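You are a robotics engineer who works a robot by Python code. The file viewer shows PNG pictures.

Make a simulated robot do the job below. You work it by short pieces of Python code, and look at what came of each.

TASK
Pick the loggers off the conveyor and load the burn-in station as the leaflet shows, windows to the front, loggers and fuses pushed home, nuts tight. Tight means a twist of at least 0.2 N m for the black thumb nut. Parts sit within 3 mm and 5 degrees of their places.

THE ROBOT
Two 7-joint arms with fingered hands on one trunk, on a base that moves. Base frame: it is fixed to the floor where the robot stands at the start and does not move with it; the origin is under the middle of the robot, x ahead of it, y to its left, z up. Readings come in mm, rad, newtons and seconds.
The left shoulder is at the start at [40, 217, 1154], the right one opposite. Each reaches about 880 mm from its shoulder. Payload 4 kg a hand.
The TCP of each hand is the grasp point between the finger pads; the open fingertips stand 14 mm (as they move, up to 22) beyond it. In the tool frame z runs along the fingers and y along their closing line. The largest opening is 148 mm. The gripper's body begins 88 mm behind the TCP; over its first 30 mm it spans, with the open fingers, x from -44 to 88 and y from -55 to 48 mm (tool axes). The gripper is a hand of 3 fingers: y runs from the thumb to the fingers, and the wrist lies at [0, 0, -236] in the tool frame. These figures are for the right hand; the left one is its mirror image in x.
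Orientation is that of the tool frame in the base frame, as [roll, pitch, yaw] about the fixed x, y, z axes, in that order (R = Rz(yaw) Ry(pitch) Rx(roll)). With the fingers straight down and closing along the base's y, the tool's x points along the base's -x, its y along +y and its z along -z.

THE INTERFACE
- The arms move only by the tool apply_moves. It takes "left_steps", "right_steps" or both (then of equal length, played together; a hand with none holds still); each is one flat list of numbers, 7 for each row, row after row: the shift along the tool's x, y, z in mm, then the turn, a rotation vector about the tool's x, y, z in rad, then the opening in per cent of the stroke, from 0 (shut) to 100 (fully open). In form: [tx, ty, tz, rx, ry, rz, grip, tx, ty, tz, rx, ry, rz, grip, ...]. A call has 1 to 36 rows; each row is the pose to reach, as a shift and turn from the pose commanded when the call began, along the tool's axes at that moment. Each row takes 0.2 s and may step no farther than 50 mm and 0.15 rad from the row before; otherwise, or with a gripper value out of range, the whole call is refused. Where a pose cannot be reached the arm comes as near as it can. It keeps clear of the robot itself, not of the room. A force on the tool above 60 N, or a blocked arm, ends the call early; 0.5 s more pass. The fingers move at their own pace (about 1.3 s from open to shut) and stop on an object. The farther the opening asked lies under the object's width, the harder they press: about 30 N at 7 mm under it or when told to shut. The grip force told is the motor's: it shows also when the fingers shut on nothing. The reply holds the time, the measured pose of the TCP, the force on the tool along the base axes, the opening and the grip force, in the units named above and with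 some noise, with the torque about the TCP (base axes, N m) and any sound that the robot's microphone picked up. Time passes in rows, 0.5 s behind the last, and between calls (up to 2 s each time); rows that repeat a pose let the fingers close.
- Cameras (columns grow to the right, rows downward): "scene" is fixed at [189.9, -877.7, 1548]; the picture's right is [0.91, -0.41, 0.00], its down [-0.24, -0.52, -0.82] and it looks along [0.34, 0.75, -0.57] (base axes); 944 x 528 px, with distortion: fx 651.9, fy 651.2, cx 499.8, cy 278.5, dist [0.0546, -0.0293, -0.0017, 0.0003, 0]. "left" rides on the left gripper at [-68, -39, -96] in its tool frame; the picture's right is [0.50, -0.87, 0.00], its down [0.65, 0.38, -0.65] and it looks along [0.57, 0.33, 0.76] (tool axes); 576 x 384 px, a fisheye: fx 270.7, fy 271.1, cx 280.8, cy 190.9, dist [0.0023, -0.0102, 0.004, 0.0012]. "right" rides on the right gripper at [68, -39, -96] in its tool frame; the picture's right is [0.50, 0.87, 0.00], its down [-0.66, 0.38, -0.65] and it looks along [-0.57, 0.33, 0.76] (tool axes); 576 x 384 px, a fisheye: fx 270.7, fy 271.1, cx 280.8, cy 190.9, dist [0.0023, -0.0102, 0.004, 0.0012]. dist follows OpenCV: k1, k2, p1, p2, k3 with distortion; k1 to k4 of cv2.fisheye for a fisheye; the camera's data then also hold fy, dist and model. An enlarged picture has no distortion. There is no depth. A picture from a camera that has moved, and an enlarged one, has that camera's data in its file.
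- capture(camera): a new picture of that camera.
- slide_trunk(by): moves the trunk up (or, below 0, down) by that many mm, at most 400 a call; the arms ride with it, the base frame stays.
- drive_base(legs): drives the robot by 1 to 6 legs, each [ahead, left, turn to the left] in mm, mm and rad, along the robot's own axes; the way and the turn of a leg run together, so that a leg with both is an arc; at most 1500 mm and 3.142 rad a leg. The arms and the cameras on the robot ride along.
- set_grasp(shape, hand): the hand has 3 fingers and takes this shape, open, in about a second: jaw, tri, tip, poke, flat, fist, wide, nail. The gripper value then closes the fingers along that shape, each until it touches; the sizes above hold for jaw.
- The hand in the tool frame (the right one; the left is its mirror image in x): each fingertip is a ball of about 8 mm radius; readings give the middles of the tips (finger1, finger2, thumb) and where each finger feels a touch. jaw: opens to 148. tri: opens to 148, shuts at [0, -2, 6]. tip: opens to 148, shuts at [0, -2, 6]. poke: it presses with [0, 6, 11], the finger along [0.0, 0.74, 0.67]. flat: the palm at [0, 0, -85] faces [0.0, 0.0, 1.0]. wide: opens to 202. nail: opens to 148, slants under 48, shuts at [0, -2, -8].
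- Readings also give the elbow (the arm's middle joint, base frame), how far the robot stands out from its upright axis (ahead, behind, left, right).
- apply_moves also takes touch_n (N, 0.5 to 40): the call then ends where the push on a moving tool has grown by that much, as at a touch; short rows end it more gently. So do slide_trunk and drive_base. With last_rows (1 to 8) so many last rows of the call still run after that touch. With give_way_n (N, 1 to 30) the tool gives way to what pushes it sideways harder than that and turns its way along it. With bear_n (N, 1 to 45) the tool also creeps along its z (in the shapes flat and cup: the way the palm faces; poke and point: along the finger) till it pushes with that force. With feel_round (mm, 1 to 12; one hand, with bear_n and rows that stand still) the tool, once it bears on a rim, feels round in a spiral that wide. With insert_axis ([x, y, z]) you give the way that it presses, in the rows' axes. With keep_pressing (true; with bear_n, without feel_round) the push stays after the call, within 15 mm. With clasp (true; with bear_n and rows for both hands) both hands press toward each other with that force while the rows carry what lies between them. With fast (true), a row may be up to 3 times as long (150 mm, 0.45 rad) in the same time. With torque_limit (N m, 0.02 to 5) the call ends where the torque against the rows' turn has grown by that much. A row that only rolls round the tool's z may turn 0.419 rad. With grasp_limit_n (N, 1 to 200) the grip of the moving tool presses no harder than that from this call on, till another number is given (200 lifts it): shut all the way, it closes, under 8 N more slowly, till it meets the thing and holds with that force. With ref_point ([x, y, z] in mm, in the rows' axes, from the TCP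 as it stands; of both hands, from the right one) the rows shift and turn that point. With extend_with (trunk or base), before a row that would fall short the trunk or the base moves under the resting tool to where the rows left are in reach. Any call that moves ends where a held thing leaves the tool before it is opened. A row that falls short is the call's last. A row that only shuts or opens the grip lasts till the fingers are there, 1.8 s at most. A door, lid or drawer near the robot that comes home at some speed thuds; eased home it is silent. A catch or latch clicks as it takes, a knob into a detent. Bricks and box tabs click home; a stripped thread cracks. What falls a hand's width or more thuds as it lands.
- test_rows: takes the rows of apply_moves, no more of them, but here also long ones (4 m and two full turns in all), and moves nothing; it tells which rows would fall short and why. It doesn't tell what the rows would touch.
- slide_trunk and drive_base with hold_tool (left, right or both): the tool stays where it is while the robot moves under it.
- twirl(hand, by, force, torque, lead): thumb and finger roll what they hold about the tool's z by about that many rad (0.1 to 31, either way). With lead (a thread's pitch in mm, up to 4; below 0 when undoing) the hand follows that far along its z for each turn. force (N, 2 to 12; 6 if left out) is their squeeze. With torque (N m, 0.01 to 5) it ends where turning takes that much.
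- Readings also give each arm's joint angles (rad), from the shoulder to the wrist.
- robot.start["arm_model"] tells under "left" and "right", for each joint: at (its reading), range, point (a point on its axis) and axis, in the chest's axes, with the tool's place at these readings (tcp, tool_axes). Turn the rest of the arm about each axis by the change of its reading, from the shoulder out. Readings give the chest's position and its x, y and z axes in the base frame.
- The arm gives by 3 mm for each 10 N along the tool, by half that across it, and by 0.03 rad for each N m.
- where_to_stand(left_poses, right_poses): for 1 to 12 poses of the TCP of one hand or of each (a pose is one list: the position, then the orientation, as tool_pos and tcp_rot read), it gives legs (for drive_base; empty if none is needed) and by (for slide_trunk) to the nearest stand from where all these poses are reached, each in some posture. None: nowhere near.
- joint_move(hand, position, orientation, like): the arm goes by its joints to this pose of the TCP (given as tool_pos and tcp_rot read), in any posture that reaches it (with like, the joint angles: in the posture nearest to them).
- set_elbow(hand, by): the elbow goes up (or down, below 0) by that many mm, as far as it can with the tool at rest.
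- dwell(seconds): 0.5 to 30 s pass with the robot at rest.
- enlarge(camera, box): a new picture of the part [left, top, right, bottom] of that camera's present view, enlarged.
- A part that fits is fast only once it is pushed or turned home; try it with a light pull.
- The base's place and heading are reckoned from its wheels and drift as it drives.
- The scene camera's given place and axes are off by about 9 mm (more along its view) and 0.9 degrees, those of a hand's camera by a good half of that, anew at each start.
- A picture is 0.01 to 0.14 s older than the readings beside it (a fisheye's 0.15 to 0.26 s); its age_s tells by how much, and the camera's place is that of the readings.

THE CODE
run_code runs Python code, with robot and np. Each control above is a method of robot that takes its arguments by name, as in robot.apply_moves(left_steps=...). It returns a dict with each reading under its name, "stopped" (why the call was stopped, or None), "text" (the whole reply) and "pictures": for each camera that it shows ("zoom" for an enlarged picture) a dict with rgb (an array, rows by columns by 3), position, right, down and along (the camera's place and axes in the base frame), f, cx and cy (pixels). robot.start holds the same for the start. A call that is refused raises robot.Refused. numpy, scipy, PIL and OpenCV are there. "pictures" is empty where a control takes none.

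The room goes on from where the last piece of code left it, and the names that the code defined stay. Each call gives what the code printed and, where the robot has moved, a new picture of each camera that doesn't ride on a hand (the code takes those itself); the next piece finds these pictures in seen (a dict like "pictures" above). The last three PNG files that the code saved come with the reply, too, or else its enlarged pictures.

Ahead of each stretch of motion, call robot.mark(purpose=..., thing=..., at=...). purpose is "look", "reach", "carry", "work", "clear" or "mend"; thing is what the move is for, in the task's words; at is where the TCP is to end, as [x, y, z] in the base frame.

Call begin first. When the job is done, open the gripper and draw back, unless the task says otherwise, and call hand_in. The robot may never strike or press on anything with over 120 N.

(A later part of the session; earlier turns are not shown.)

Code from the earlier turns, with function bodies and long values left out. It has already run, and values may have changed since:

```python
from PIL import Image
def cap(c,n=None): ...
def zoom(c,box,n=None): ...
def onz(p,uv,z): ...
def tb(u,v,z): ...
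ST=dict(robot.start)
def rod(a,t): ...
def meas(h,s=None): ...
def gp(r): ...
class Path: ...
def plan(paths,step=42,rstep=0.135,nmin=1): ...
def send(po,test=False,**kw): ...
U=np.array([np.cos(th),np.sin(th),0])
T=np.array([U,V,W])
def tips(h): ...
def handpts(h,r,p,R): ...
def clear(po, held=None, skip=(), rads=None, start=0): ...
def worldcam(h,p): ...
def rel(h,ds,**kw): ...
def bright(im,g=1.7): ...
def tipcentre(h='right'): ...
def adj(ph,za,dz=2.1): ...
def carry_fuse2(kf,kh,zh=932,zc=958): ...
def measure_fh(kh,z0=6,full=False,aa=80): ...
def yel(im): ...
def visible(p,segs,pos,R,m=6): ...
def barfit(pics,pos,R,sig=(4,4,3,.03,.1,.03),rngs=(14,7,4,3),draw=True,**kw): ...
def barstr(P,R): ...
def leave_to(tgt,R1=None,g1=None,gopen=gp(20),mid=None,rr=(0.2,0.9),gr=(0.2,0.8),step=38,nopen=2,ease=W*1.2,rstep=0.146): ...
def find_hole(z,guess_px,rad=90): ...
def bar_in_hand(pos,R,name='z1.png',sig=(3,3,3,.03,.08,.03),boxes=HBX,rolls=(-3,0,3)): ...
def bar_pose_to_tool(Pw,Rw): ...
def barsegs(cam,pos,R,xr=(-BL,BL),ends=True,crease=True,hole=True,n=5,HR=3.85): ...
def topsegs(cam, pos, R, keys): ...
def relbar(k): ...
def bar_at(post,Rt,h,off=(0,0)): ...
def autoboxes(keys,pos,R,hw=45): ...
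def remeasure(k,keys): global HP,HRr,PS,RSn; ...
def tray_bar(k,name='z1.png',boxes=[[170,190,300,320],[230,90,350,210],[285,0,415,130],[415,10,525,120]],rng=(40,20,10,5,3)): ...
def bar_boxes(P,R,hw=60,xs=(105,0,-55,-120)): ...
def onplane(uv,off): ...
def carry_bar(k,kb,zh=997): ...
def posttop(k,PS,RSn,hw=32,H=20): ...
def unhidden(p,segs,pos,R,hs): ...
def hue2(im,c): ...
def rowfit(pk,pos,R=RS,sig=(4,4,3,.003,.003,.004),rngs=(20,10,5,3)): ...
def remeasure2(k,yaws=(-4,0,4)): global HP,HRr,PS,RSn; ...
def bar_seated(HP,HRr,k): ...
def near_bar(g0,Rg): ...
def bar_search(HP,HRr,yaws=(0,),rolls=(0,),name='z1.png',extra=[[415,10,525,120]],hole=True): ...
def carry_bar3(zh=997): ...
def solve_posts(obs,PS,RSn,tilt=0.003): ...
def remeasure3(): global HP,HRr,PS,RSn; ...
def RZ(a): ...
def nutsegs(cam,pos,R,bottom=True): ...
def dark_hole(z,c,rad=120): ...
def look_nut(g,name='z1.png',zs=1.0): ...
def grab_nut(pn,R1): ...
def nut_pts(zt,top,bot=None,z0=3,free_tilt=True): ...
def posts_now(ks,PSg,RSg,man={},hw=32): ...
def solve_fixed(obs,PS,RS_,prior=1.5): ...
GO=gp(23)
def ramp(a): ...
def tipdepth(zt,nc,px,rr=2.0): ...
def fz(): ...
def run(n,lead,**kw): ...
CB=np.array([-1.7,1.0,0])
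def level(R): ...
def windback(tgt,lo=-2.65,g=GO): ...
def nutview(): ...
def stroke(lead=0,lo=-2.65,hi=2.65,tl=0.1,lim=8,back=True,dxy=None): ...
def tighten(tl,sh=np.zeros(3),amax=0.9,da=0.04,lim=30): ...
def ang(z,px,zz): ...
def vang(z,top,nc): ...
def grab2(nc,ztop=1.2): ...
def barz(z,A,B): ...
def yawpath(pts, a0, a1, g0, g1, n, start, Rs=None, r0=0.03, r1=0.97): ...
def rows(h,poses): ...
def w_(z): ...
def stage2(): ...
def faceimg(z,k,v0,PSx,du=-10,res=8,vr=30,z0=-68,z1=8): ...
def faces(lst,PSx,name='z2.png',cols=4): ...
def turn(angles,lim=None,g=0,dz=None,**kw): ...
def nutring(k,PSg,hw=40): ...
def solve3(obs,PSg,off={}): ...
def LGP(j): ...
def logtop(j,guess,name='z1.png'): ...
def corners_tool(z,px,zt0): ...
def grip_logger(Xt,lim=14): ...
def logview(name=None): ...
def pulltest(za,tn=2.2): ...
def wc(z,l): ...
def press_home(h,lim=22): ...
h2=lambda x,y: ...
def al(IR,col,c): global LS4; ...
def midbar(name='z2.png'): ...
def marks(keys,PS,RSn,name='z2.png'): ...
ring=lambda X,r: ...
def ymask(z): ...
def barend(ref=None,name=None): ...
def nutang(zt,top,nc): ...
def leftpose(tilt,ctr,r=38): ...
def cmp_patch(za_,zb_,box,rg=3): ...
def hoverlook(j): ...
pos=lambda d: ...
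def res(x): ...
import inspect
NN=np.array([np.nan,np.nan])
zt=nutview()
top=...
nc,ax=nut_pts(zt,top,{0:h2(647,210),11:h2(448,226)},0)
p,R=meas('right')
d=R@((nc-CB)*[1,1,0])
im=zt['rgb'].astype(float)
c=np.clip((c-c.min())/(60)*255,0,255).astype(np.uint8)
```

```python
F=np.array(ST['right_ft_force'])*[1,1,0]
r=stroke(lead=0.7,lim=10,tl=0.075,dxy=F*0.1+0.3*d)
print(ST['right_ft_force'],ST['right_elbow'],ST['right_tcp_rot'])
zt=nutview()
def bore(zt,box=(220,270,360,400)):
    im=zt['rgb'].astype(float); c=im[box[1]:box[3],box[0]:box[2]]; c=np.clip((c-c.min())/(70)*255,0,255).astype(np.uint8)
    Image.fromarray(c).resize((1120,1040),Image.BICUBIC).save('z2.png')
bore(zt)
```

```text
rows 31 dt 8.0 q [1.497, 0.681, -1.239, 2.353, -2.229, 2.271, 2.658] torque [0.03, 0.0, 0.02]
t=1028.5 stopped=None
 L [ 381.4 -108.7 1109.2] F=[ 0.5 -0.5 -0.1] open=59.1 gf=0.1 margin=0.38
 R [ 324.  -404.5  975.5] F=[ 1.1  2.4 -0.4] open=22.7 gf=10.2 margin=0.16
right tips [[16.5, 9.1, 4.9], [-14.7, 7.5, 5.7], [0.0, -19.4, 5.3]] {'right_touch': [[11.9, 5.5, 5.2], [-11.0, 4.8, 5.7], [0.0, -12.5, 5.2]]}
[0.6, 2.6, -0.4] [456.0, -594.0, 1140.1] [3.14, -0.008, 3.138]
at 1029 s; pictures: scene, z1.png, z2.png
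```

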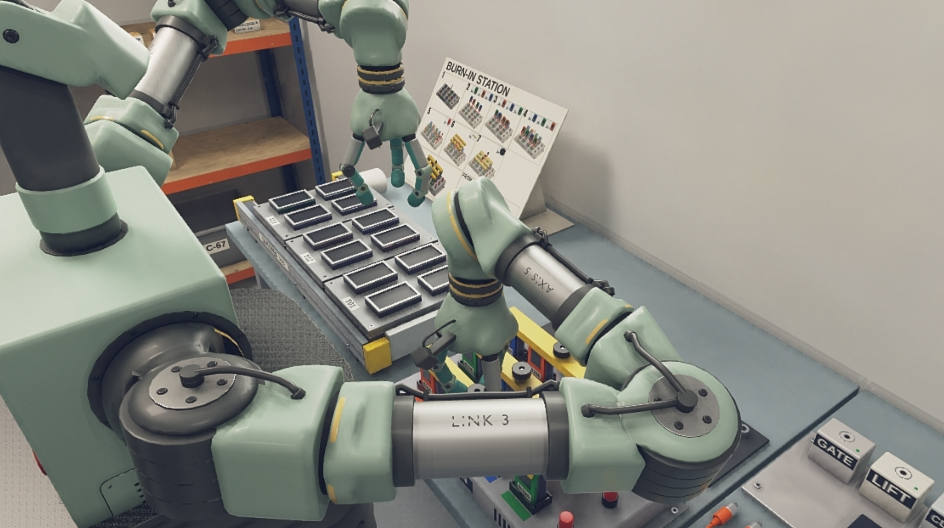

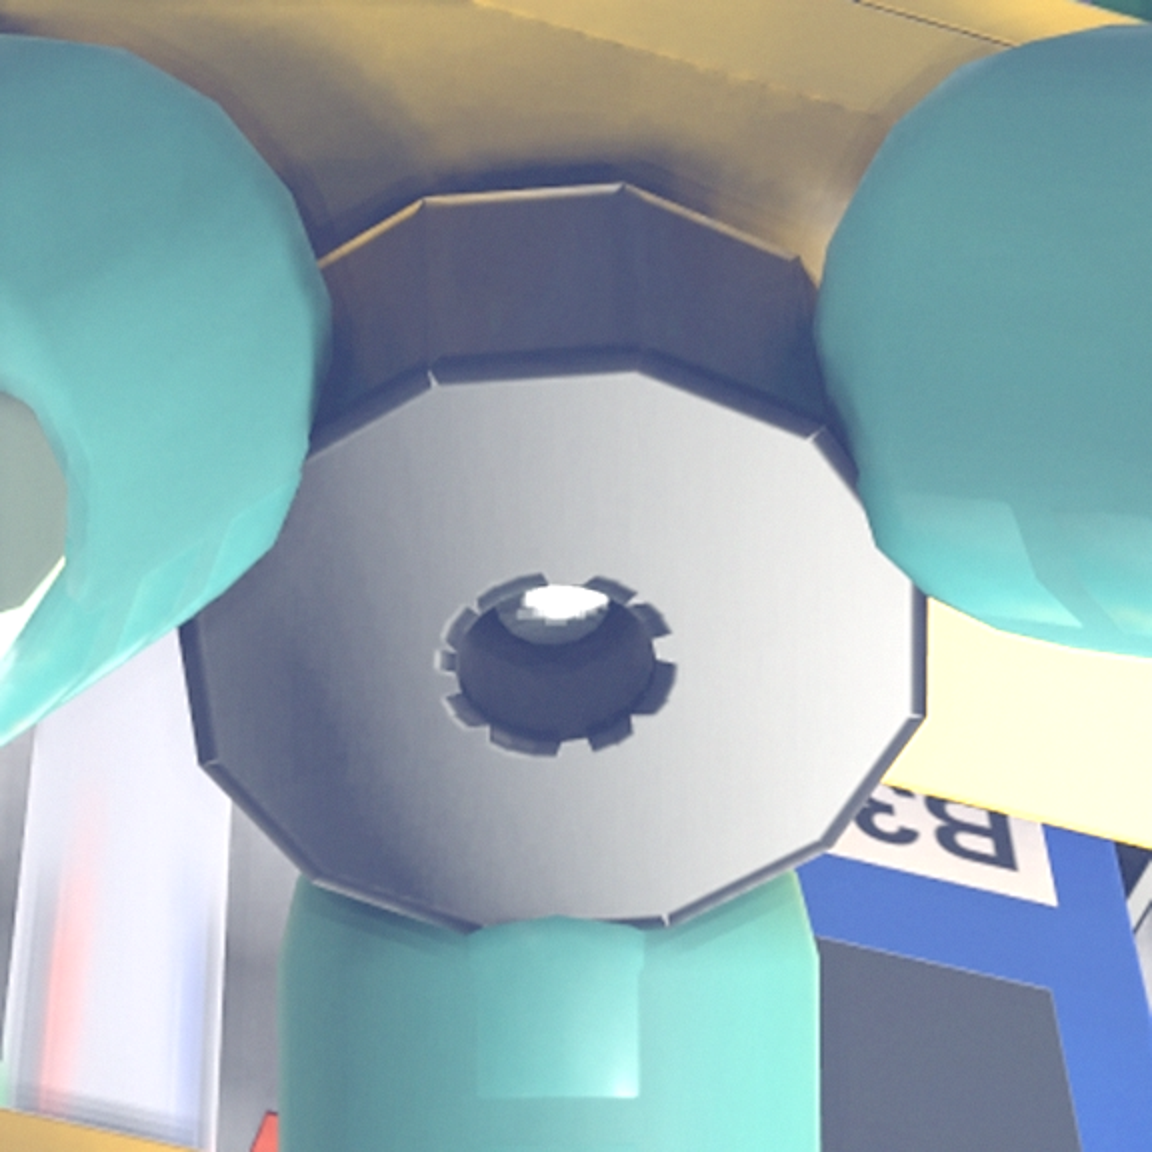

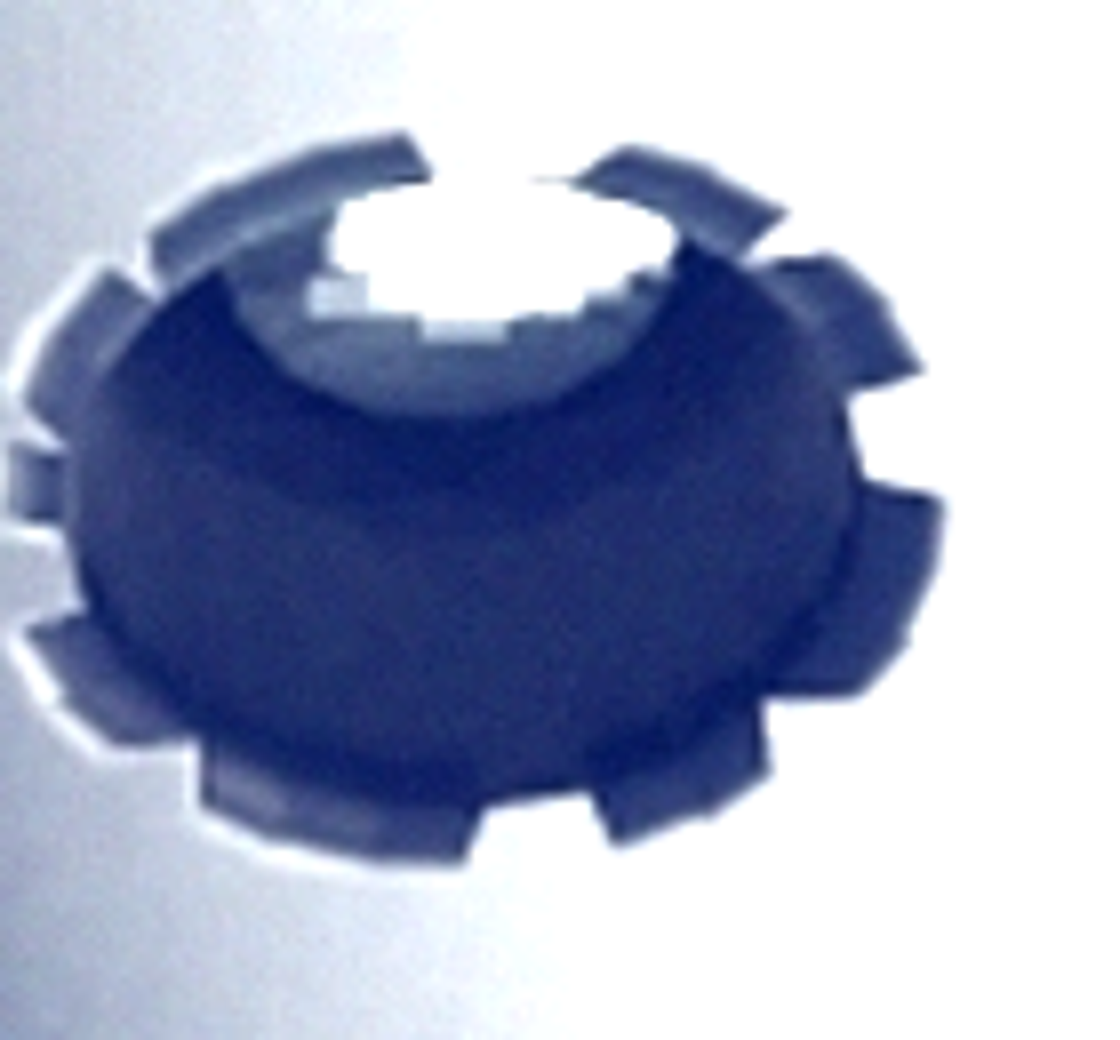

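```python
top=[h2(637,358),h2(818,430),h2(924,575),h2(922,716),h2(830,850),h2(668,923),h2(470,930),h2(315,880),h2(200,766),h2(180,620),NN,h2(431,372)]
top[2]=NN; top[9]=NN
nc,ax=nut_pts(zt,top,{0:h2(624,183),11:h2(424,198),1:h2(800,257)},0)
print(nutang(zt,top,nc),vang(zt,top,nc),tipcentre())
p,R=meas('right'); d=R@((nc-CB)*[1,1,0]); print('shift uvz',T@d, 'tilt',np.degrees(np.arccos(-R[2,2])), 'nut top z',p[2]-nc[2])
print('tip depth',tipdepth(zt,nc,np.array([220+450/8,270+420/8])))
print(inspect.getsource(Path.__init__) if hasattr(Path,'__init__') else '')
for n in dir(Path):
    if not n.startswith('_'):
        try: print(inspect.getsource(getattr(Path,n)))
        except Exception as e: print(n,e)
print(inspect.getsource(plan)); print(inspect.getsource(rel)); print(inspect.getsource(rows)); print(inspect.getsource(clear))
```

```text
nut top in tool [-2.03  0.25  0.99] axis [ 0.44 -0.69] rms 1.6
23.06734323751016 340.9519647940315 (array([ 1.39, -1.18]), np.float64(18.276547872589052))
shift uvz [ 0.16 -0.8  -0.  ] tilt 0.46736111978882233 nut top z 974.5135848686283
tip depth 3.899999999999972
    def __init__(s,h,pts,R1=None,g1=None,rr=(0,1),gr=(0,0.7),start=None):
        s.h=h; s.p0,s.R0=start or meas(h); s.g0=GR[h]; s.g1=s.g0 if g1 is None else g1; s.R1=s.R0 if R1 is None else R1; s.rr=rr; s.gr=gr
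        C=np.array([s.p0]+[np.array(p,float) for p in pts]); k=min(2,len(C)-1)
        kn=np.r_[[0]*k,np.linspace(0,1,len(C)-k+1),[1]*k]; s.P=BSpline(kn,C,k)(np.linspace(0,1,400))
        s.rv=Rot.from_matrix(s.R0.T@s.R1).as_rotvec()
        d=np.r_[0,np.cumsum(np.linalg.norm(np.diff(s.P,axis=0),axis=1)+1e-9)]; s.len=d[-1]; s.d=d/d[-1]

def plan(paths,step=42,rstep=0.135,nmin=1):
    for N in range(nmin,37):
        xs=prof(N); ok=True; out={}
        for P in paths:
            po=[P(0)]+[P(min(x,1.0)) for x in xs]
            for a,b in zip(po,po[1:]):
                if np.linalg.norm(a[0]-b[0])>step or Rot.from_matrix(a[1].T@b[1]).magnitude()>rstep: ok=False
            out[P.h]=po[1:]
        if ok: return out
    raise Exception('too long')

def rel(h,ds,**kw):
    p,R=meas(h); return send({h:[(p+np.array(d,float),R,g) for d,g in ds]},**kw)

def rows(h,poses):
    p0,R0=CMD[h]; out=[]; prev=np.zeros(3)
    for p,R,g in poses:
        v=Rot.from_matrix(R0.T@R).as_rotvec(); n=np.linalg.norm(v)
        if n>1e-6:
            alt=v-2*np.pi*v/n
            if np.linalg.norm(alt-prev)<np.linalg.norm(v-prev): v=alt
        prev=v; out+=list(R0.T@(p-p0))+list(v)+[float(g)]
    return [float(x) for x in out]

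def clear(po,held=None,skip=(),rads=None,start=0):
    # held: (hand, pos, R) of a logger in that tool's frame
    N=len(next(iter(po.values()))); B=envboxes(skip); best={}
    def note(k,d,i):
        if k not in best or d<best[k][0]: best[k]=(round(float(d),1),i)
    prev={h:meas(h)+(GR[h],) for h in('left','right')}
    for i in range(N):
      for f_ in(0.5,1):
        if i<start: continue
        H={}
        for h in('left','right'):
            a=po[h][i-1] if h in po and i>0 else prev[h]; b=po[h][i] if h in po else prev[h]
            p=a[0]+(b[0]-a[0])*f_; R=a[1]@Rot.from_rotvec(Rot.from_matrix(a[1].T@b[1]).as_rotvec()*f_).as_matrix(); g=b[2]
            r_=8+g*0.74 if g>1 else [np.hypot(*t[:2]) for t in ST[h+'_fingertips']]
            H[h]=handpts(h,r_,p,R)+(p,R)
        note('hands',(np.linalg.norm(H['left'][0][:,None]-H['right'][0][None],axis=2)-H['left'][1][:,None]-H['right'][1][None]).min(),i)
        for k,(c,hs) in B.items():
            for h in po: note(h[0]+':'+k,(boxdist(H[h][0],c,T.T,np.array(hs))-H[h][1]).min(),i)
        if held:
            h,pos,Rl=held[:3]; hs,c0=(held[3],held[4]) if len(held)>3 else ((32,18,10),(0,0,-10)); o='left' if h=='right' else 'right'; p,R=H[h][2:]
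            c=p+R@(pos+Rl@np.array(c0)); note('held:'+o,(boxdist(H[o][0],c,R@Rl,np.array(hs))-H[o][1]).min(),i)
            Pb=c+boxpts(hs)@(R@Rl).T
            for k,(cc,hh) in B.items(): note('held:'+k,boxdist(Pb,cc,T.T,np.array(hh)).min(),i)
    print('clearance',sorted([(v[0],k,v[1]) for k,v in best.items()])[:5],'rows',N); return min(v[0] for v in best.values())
at 1029 s; pictures: none, as the robot has not moved
```

```python
F=np.array(ST['right_ft_force'])*[1,1,0]
r=stroke(lead=1.0,lo=-2.6,hi=0.9,lim=10,tl=0.07,dxy=0.5*d+np.array([0,0,-0.6]))
print(ST['right_ft_force'],ST['right_elbow'],ST['right_tcp_rot'])
zt=nutview(); bore(zt)
barend(name='z3.png');
```

```text
rows 27 dt 7.6 q [1.695, 0.714, -1.491, 2.354, -2.039, 1.972, 1.038] torque [0.02, -0.02, 0.02]
t=1036.1 stopped=None
 L [ 381.2 -108.7 1109.3] F=[ 0.3  0.4 -0.5] open=59.1 gf=0.0 margin=0.38
 R [ 324.2 -406.4  974.2] F=[-1.6  2.6  0.4] open=19.9 gf=9.7 margin=0.16
right tips [[14.7, 9.0, 5.9], [-16.1, 8.5, 6.5], [0.0, -17.2, 6.3]] {'right_touch': [[10.9, 6.0, 4.8], [-10.9, 6.6, 6.1], [0.8, -12.1, 6.0]]}
[-2.1, 2.2, 0.4] [450.0, -608.3, 1191.9] [3.14, 0.004, -1.385]
bar end shift px [-17.63   7.22] = -2.23 mm in u rms 0.015
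at 1036 s; pictures: scene, z1.png, z2.png, z3.png
```

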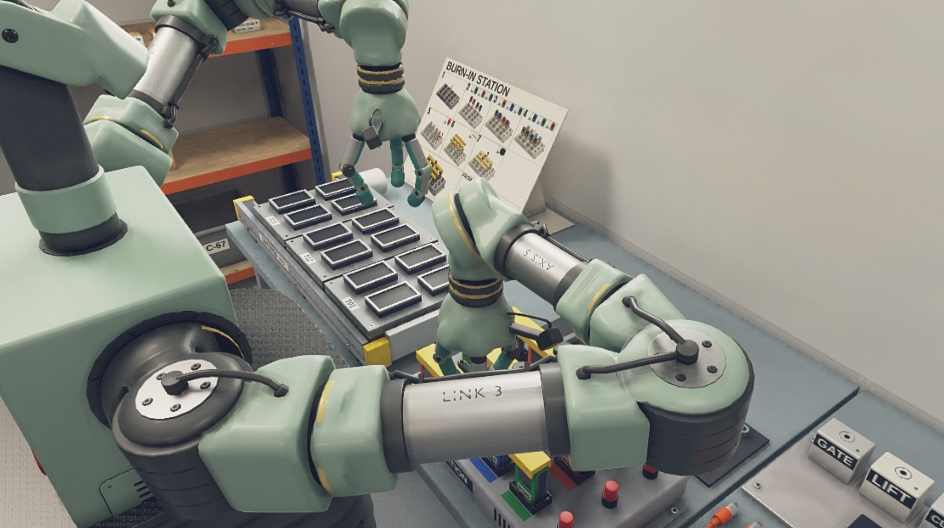

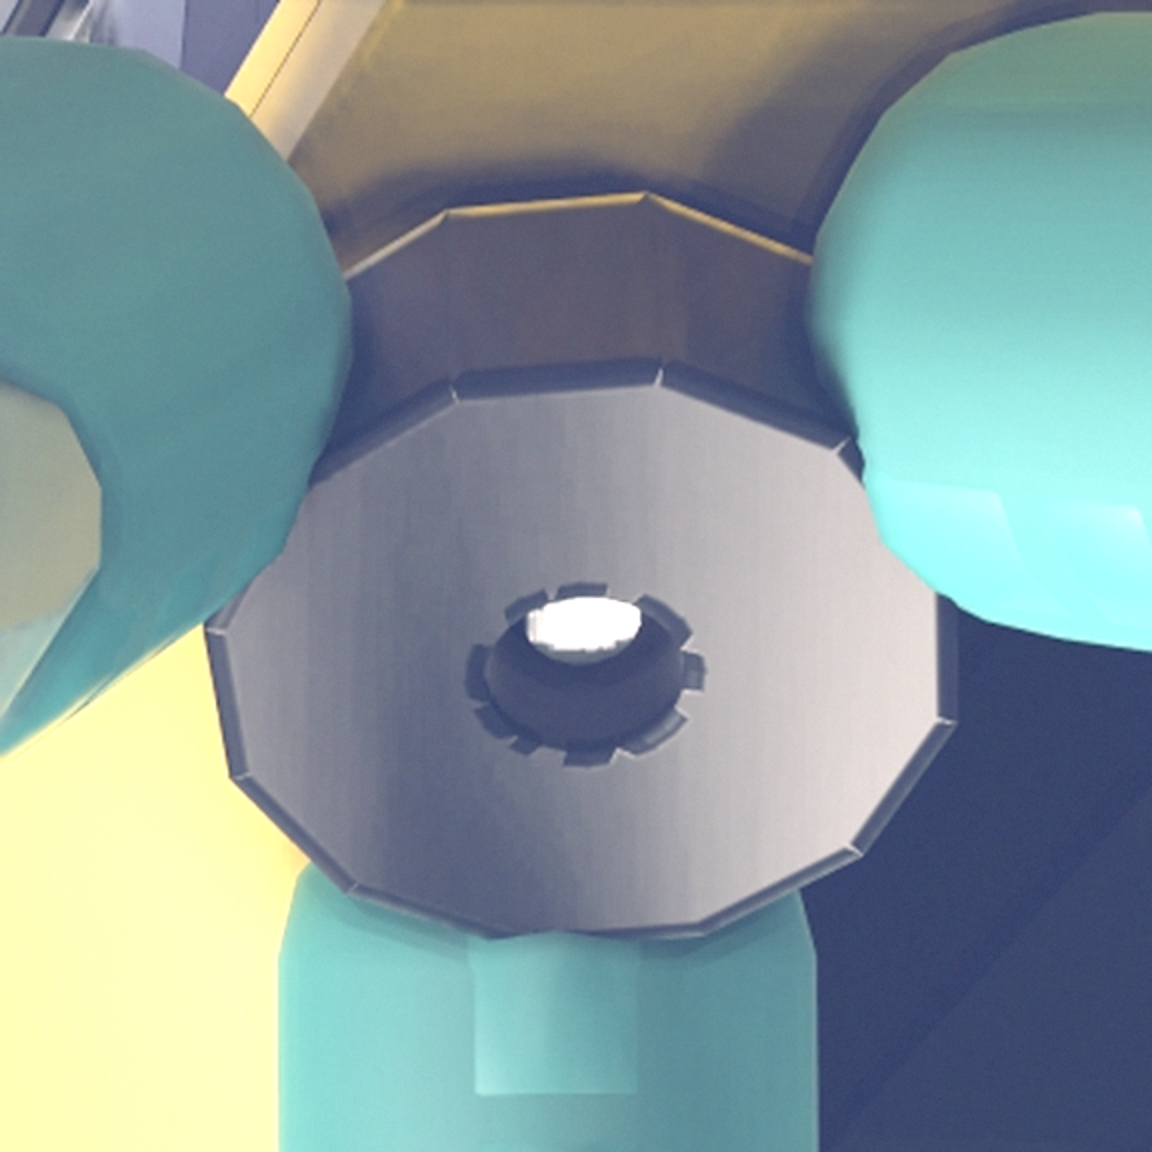

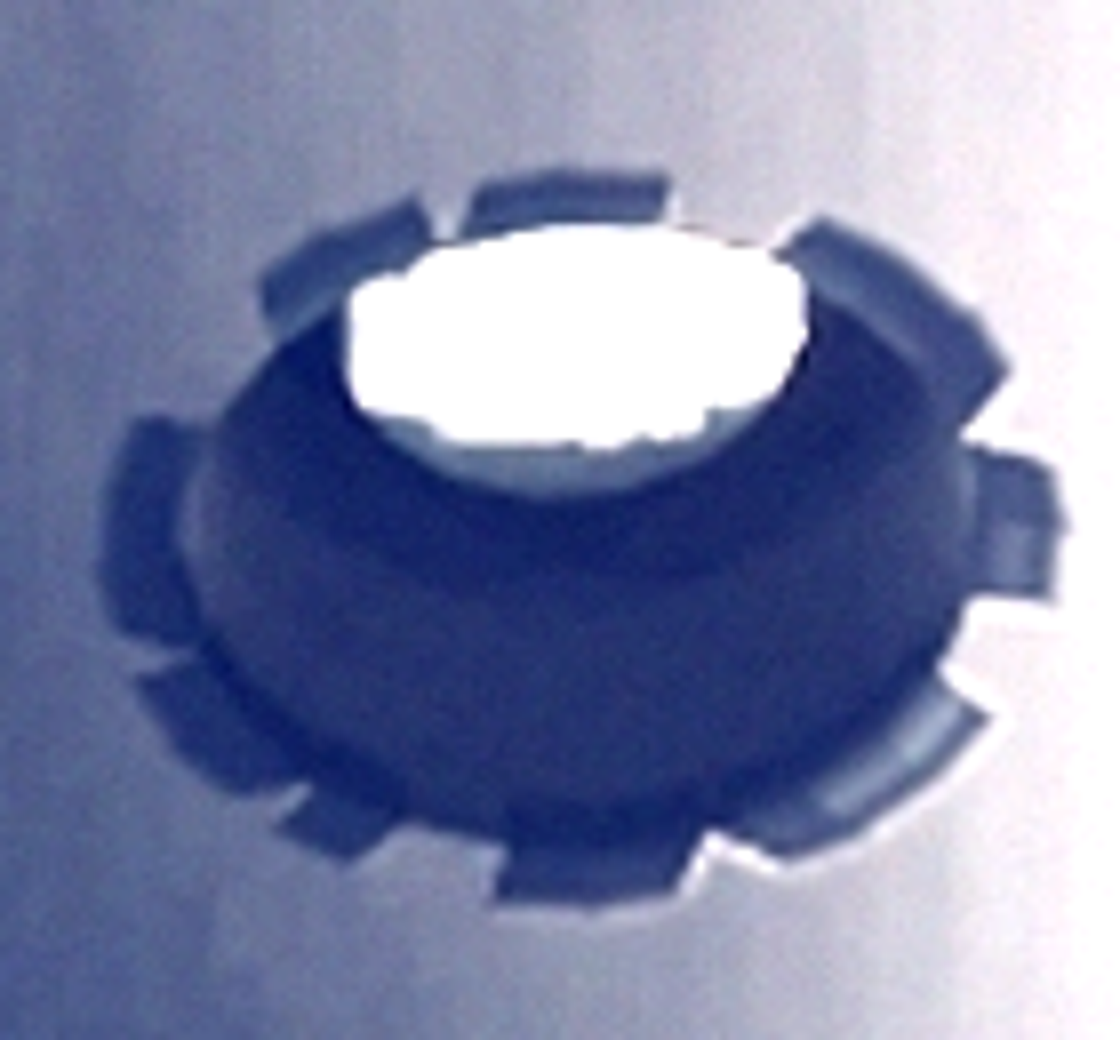

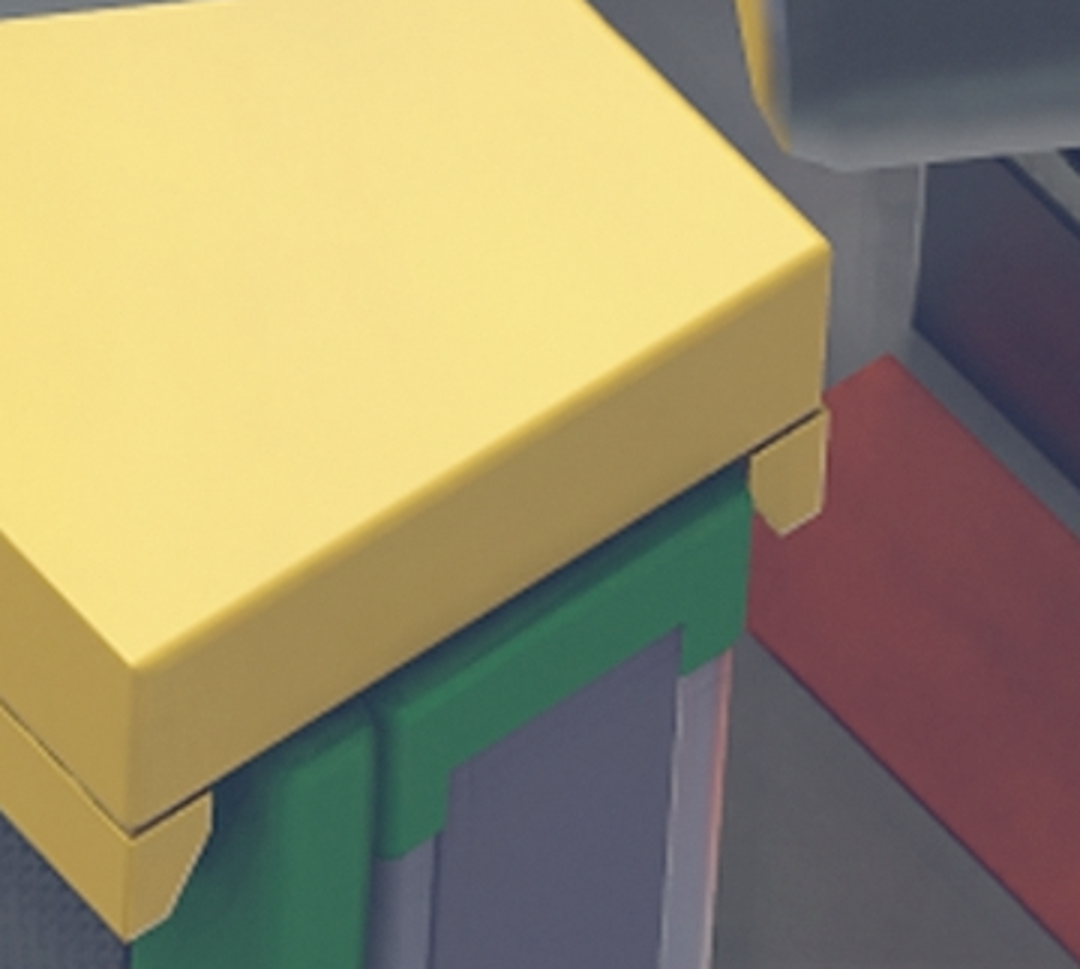

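```python
top=[h2(661,370),h2(845,441),NN,h2(953,721),h2(857,853),h2(703,933),h2(490,938),h2(352,890),h2(232,777),h2(207,630),NN,h2(454,388)]
nc,ax=nut_pts(zt,top,{0:h2(646,194),11:h2(446,211)},0)
print(nutang(zt,top,nc),vang(zt,top,nc),tipcentre())
p,R=meas('right'); d=R@((nc-CB)*[1,1,0]); print('shift uvz',T@d, 'tilt',np.degrees(np.arccos(-R[2,2])), 'nut top z',p[2]-nc[2])
print('tip depth',tipdepth(zt,nc,np.array([220+565/8,270+497/8])))
pL,RL2=leftpose(20,tb(351,-293,954)); hovl=pL+[0,0,30]; pl=meas('left')[0]
print(T@pL)
PL=Path('left',[pl+(hovl-pl)*[0.8,0.7,0.35],hovl],RL2,gp(38),rr=(0,0.9))
po=plan([PL]); print(len(po['left'])); 
try: clear(po)
except Exception as e: print(e)
print(send(po,test=True))
print(ST['left_fingertips'],ST['left_joint angles'])
```

```text
nut top in tool [-2.09  1.43  1.19] axis [ 0.57 -1.06] rms 2.6
11.444009584645755 340.1795199591105 (array([-0.56,  0.34]), np.float64(17.5490511183914))
shift uvz [-0.42  0.4   0.  ] tilt 0.2466816667750989 nut top z 973.0133628199915
tip depth 3.3999999999999737
[ 313.   -290.95  959.64]
13
clearance [(18.3, 'hands', 12), (25.6, 'l:L00', 12), (27.5, 'l:sb1', 12), (36.9, 'l:L10', 12), (43.9, 'l:L01', 12)] rows 13
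every row is in reach
[[-33.0, 17.6, 6.2], [32.6, 19.0, 6.2], [0.5, -37.8, 6.1]] [2.274, 0.6, -1.862, 1.95, -1.555, 1.798, -2.621]
at 1036 s; pictures: scene
```

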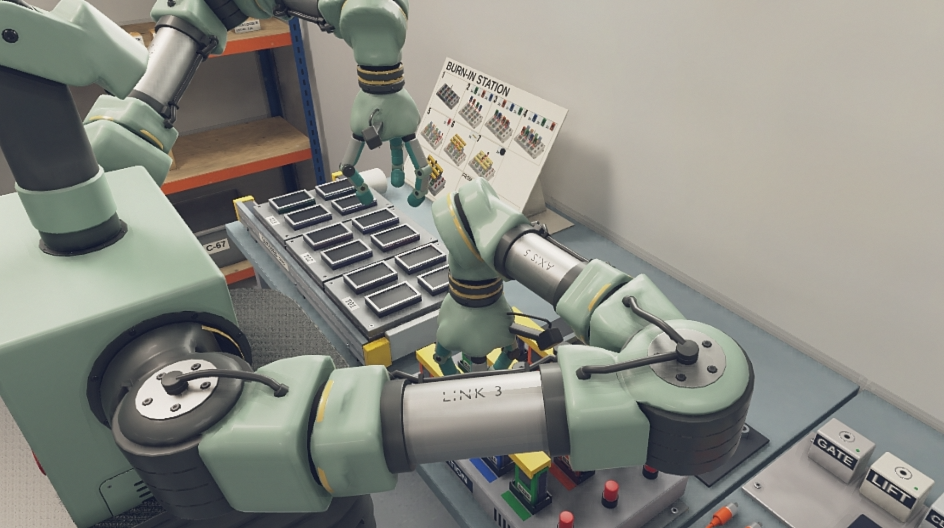

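```python
pL2,_=leftpose(20,tb(349.5,-293,952)); pLf=pL2-U*6; print(T@pL2)
HL=handpts('left',38,pLf,RL2)
for a in np.arange(-0.6,2.3,0.3):
    o=[]
    for rr_ in (18,8+GO*0.74):
        HR=handpts('right',rr_,p,R@rod([0,0,1],a)); D=np.linalg.norm(HL[0][:,None]-HR[0][None],axis=2)-HL[1][:,None]-HR[1][None]
        i,j=np.unravel_index(D.argmin(),D.shape); o.append((round(D.min(),1),np.round(T@HL[0][i]).tolist(),np.round(R.T@(HR[0][j]-p)).tolist()))
    print('%.1f'%a,o)
```

```text
[ 311.5  -290.95  957.64]
-0.6 [(np.float64(38.7), [275.0, -325.0, 1018.0], [-21.0, 44.0, -45.0]), (np.float64(37.2), [275.0, -325.0, 1018.0], [-22.0, 47.0, -45.0])]
-0.3 [(np.float64(28.6), [275.0, -325.0, 1018.0], [-33.0, 36.0, -45.0]), (np.float64(26.0), [275.0, -325.0, 1018.0], [-35.0, 38.0, -45.0])]
0.0 [(np.float64(25.5), [277.0, -325.0, 1010.0], [-42.0, 24.0, -45.0]), (np.float64(22.5), [275.0, -325.0, 1018.0], [-45.0, 26.0, -45.0])]
0.3 [(np.float64(30.5), [277.0, -325.0, 1010.0], [-48.0, 11.0, -45.0]), (np.float64(28.2), [277.0, -325.0, 1010.0], [-51.0, 11.0, -45.0])]
0.6 [(np.float64(41.6), [277.0, -325.0, 1010.0], [-49.0, -4.0, -45.0]), (np.float64(40.3), [277.0, -325.0, 1010.0], [-52.0, -4.0, -45.0])]
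0.9 [(np.float64(54.4), [280.0, -326.0, 993.0], [-36.0, -14.0, -29.0]), (np.float64(53.1), [281.0, -326.0, 984.0], [-36.0, -14.0, -21.0])]
1.2 [(np.float64(52.0), [275.0, -325.0, 1018.0], [-7.0, 48.0, -45.0]), (np.float64(51.5), [275.0, -325.0, 1018.0], [-8.0, 51.0, -45.0])]
1.5 [(np.float64(38.5), [275.0, -325.0, 1018.0], [-21.0, 44.0, -45.0]), (np.float64(36.9), [275.0, -325.0, 1018.0], [-23.0, 47.0, -45.0])]
1.8 [(np.float64(28.5), [275.0, -325.0, 1018.0], [-33.0, 36.0, -45.0]), (np.float64(25.9), [275.0, -325.0, 1018.0], [-35.0, 38.0, -45.0])]
2.1 [(np.float64(25.5), [277.0, -325.0, 1010.0], [-42.0, 24.0, -45.0]), (np.float64(22.5), [275.0, -325.0, 1018.0], [-45.0, 26.0, -45.0])]
at 1036 s; pictures: none, as the robot has not moved
```

```python
robot.mark(purpose='reach',thing='front bar (steady it for the nut)',at=[float(x) for x in pL2])
r=send(po)
tips('left'); print(ST['left_joint angles'])
c=cap('left'); Image.fromarray(bright(ST_pic['rgb'] if False else c['rgb'],1.4)).resize((1152,768),Image.BICUBIC).save('z1.png')
barend();
```

```text
t=1039.3 stopped=None
 L [ 310.1 -291.1  988.6] F=[0.9 0.1 0.5] open=59.1 gf=0.1 margin=0.27
 R [ 324.3 -406.4  974.1] F=[-1.4  3.7 -0.2] open=19.8 gf=10.1 margin=0.16
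left tips [[-33.0, 17.6, 6.2], [32.6, 19.0, 6.2], [0.5, -37.8, 6.1]] {'left_touch': [None, [28.6, 15.1, 5.9], None]}
[1.892, 0.349, -1.703, 2.244, -1.796, 1.223, -2.646]
bar end shift px [-17.67   7.24] = -2.23 mm in u rms 0.016
at 1039 s; pictures: scene, z1.png
```

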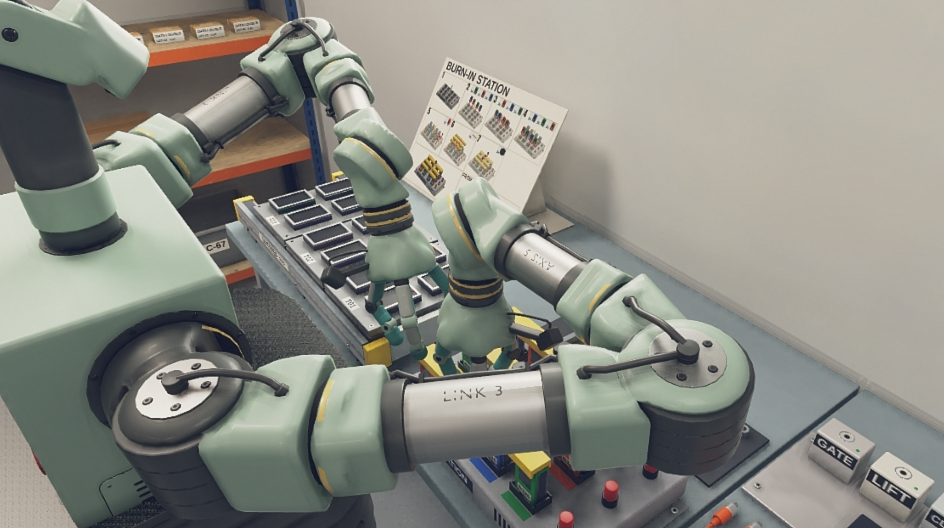

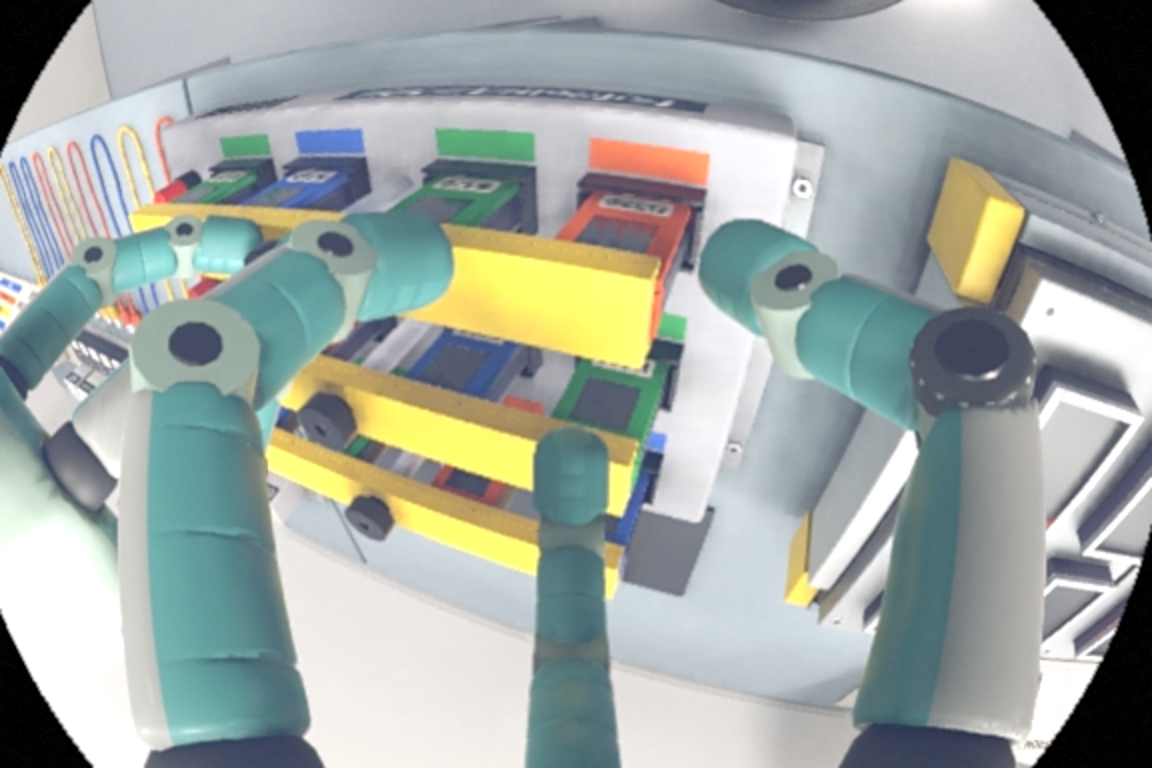

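```python
zl=zoom('left',[230,100,350,240]); Image.fromarray(bright(zl['rgb'],1.2)).save('z1.png'); print(zl['rgb'].shape)
pl,Rl=meas('left'); print([np.round(T@(pl+Rl@np.array(t)),1) for t in ST['left_fingertips']])
```

```text
(576, 576, 3)
[array([ 290.5, -323.1,  993.5]), array([ 347.9, -293.1,  983. ]), array([ 291.6, -262.2,  971.5])]
at 1039 s; pictures: z1.png
```

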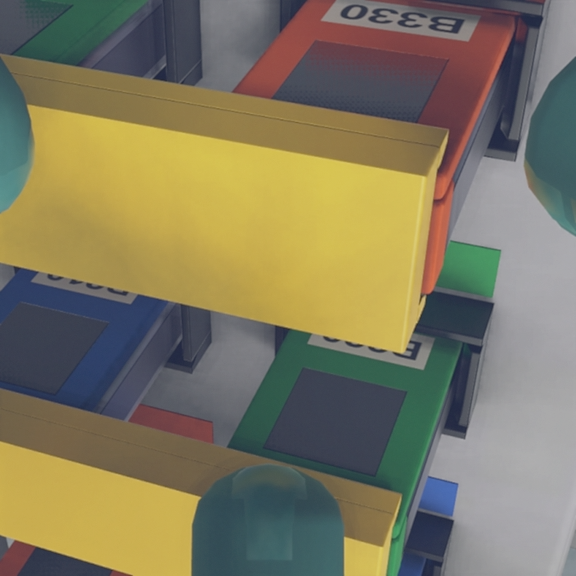

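```python
w=worldcam('left',zl)
for nm,uv in [('front-left top corner',(427,176)),('back-left top corner',(403,350)),('back edge',(100,286)),('front edge',(100,120)),('mid bar front edge',(100,471))]:
    print(nm,np.round(T@onz(w,np.array(uv,float),958),1))
ZL_h=zl
```

```text
front-left top corner [ 306.1 -281.5  958. ]
back-left top corner [ 334.1 -281.7  958. ]
back edge [ 335.3 -329.2  958. ]
front edge [ 306.8 -326.4  958. ]
mid bar front edge [ 377.8 -333.4  958. ]
at 1039 s; pictures: none, as the robot has not moved
```

```python
r=rel('left',[(tb(-0.2,0,-11),gp(38)),(tb(-0.5,0,-20),gp(38)),(tb(-0.8,0,-26),gp(38)),(tb(-1,0,-31),gp(38))],touch_n=3)
tips('left'); pl,Rl=meas('left'); print([np.round(T@(pl+Rl@np.array(t)),1) for t in ST['left_fingertips']])
c=cap('left'); zl=zoom('left',[230,150,350,270]); Image.fromarray(bright(zl['rgb'],1.2)).resize((1152,1152),Image.BICUBIC).save('z1.png')
barend();
```

```text
t=1041.0 stopped=None
 L [ 310.7 -291.9  958.8] F=[ 0.4  0.2 -0.7] open=59.1 gf=0.1 margin=0.26
 R [ 324.3 -406.4  974.1] F=[-1.7  3.3  0.1] open=19.8 gf=10.0 margin=0.16
left tips [[-33.0, 17.6, 6.2], [32.6, 19.0, 6.2], [0.5, -37.8, 6.1]] {'left_touch': [None, [28.6, 15.1, 5.9], None]}
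[array([ 291.1, -324. ,  963.7]), array([ 348.5, -294. ,  953.2]), array([ 292.2, -263.1,  941.7])]
bar end shift px [-17.66   7.23] = -2.23 mm in u rms 0.017
at 1041 s; pictures: scene, z1.png
```

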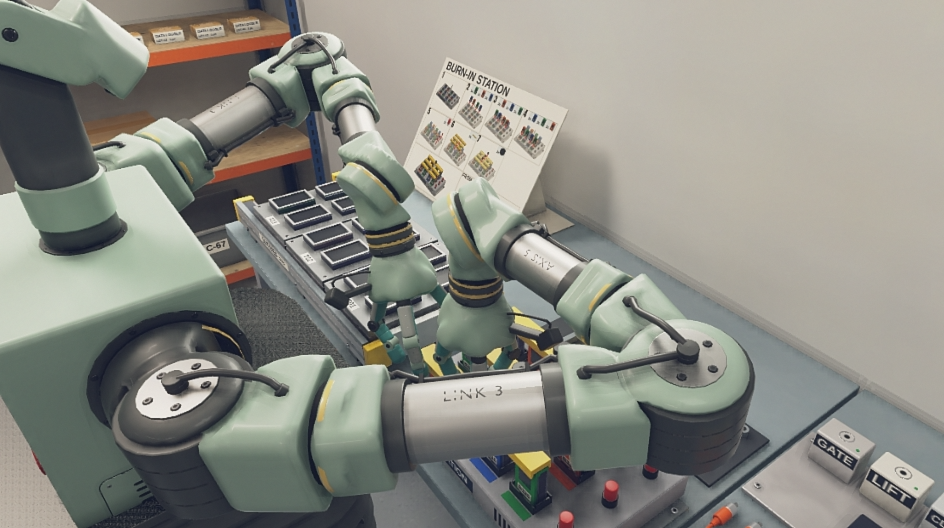

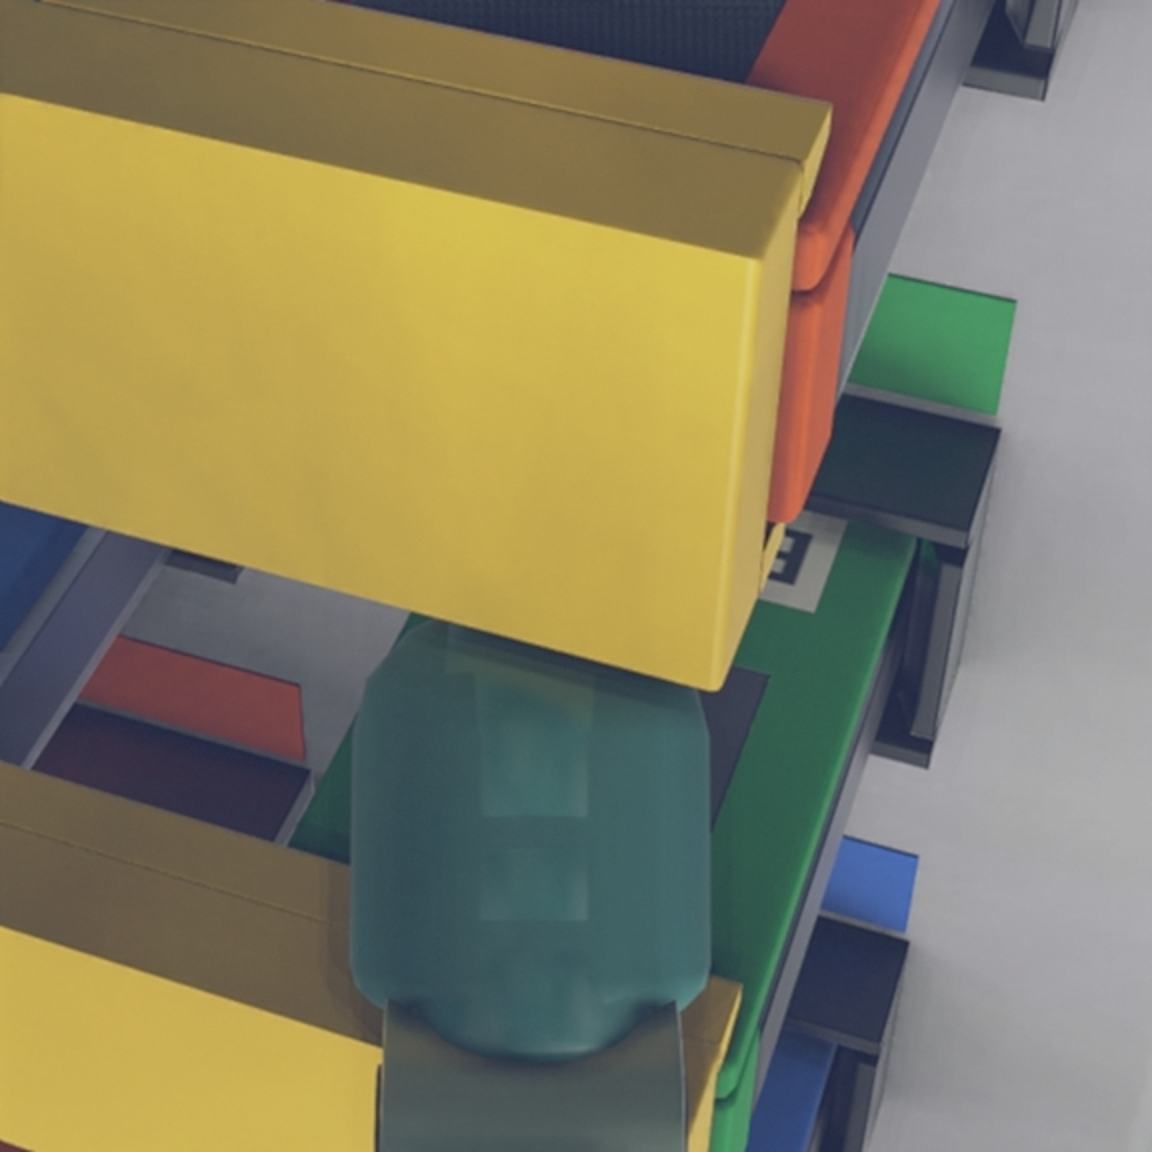

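```python
print('left_touch' in r, [k for k in r if 'touch' in k])
w=worldcam('left',zl)
for nm,uv in [('front-left top corner',(757,259)),('back-left top corner',(718,690)),('back edge',(100,528)),('front edge',(100,116))]:
    print(nm,np.round(T@onz(w,h2(*uv),958),1))
ZL0=zl
```

```text
False ['right_touch']
front-left top corner [ 307.5 -282.   958. ]
back-left top corner [ 336.1 -281.8  958. ]
back edge [ 336.7 -317.8  958. ]
front edge [ 307.8 -314.6  958. ]
at 1041 s; pictures: none, as the robot has not moved
```

```python
robot.mark(purpose='work',thing='front bar (steady it for the nut)',at=[float(x) for x in meas('left')[0]-U*5])
def lstep(du,n=2):
    r=rel('left',[(U*du*(i+1)/n,gp(38)) for i in range(n)],touch_n=1.5)
    lview(); return r
def lview():
    global zl
    cap('left'); zl=zoom('left',[230,150,350,270]); Image.fromarray(bright(zl['rgb'],1.2)).resize((1152,1152),Image.BICUBIC).save('z1.png')
    barend()
    print('bar corner',cmp_patch(ZL0,zl,(330,90,390,160),rg=45) if False else '')
def shift2(A,B,box,rg=60):
    import cv2
    a=np.log(A['rgb'].astype(np.float32)+8); b=np.log(B['rgb'].astype(np.float32)+8)
    a=cv2.GaussianBlur(a,(0,0),1.0); b=cv2.GaussianBlur(b,(0,0),1.0)
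    x0,y0,x1,y1=box; X0,Y0=max(0,x0-rg),max(0,y0-rg)
    m=cv2.matchTemplate(b[Y0:y1+rg,X0:x1+rg],a[y0:y1,x0:x1],cv2.TM_CCOEFF_NORMED); j,i=np.unravel_index(m.argmax(),m.shape)
    f=lambda l,c,r_:(l-r_)/(2*(l-2*c+r_))
    return np.array([X0+i-x0+f(*m[j,i-1:i+2]),Y0+j-y0+f(*m[j-1:j+2,i])]),round(float(m.max()),3)
def lmeas():
    w=worldcam('left',ZL0)
    o={}
    for nm,box,pt,z in [('bar',(340,100,385,160),(378,129),958),('logger',(400,112,422,150),(408,143),949),('sticker',(450,130,520,190),(507,150),880)]:
        s,q=shift2(ZL0,zl,box); pt=np.array(pt,float); dd=T@(onz(w,pt+s,z)-onz(w,pt,z)); o[nm]=dd; print(nm,np.round(s,1),q,'apparent shift uv',np.round(dd[:2],2))
    return o
r=lstep(-3.2,3); lmeas();
```

```text
t=1042.0 stopped=None
 L [ 309.4 -292.   959.3] F=[ 0.7 -0.1 -1.1] open=59.1 gf=0.0 margin=0.25
 R [ 324.4 -406.4  974.1] F=[-1.5  3.4  0.2] open=19.8 gf=9.7 margin=0.16
bar end shift px [-17.65   7.25] = -2.23 mm in u rms 0.015
bar corner 
bar [-3.2 21.9] 0.999 apparent shift uv [ 2.57 -0.1 ]
logger [-3.4 19.7] 0.979 apparent shift uv [ 2.56 -0.12]
sticker [-2.7 11.9] 0.999 apparent shift uv [ 2.58 -0.08]
at 1042 s; pictures: scene, z1.png
```

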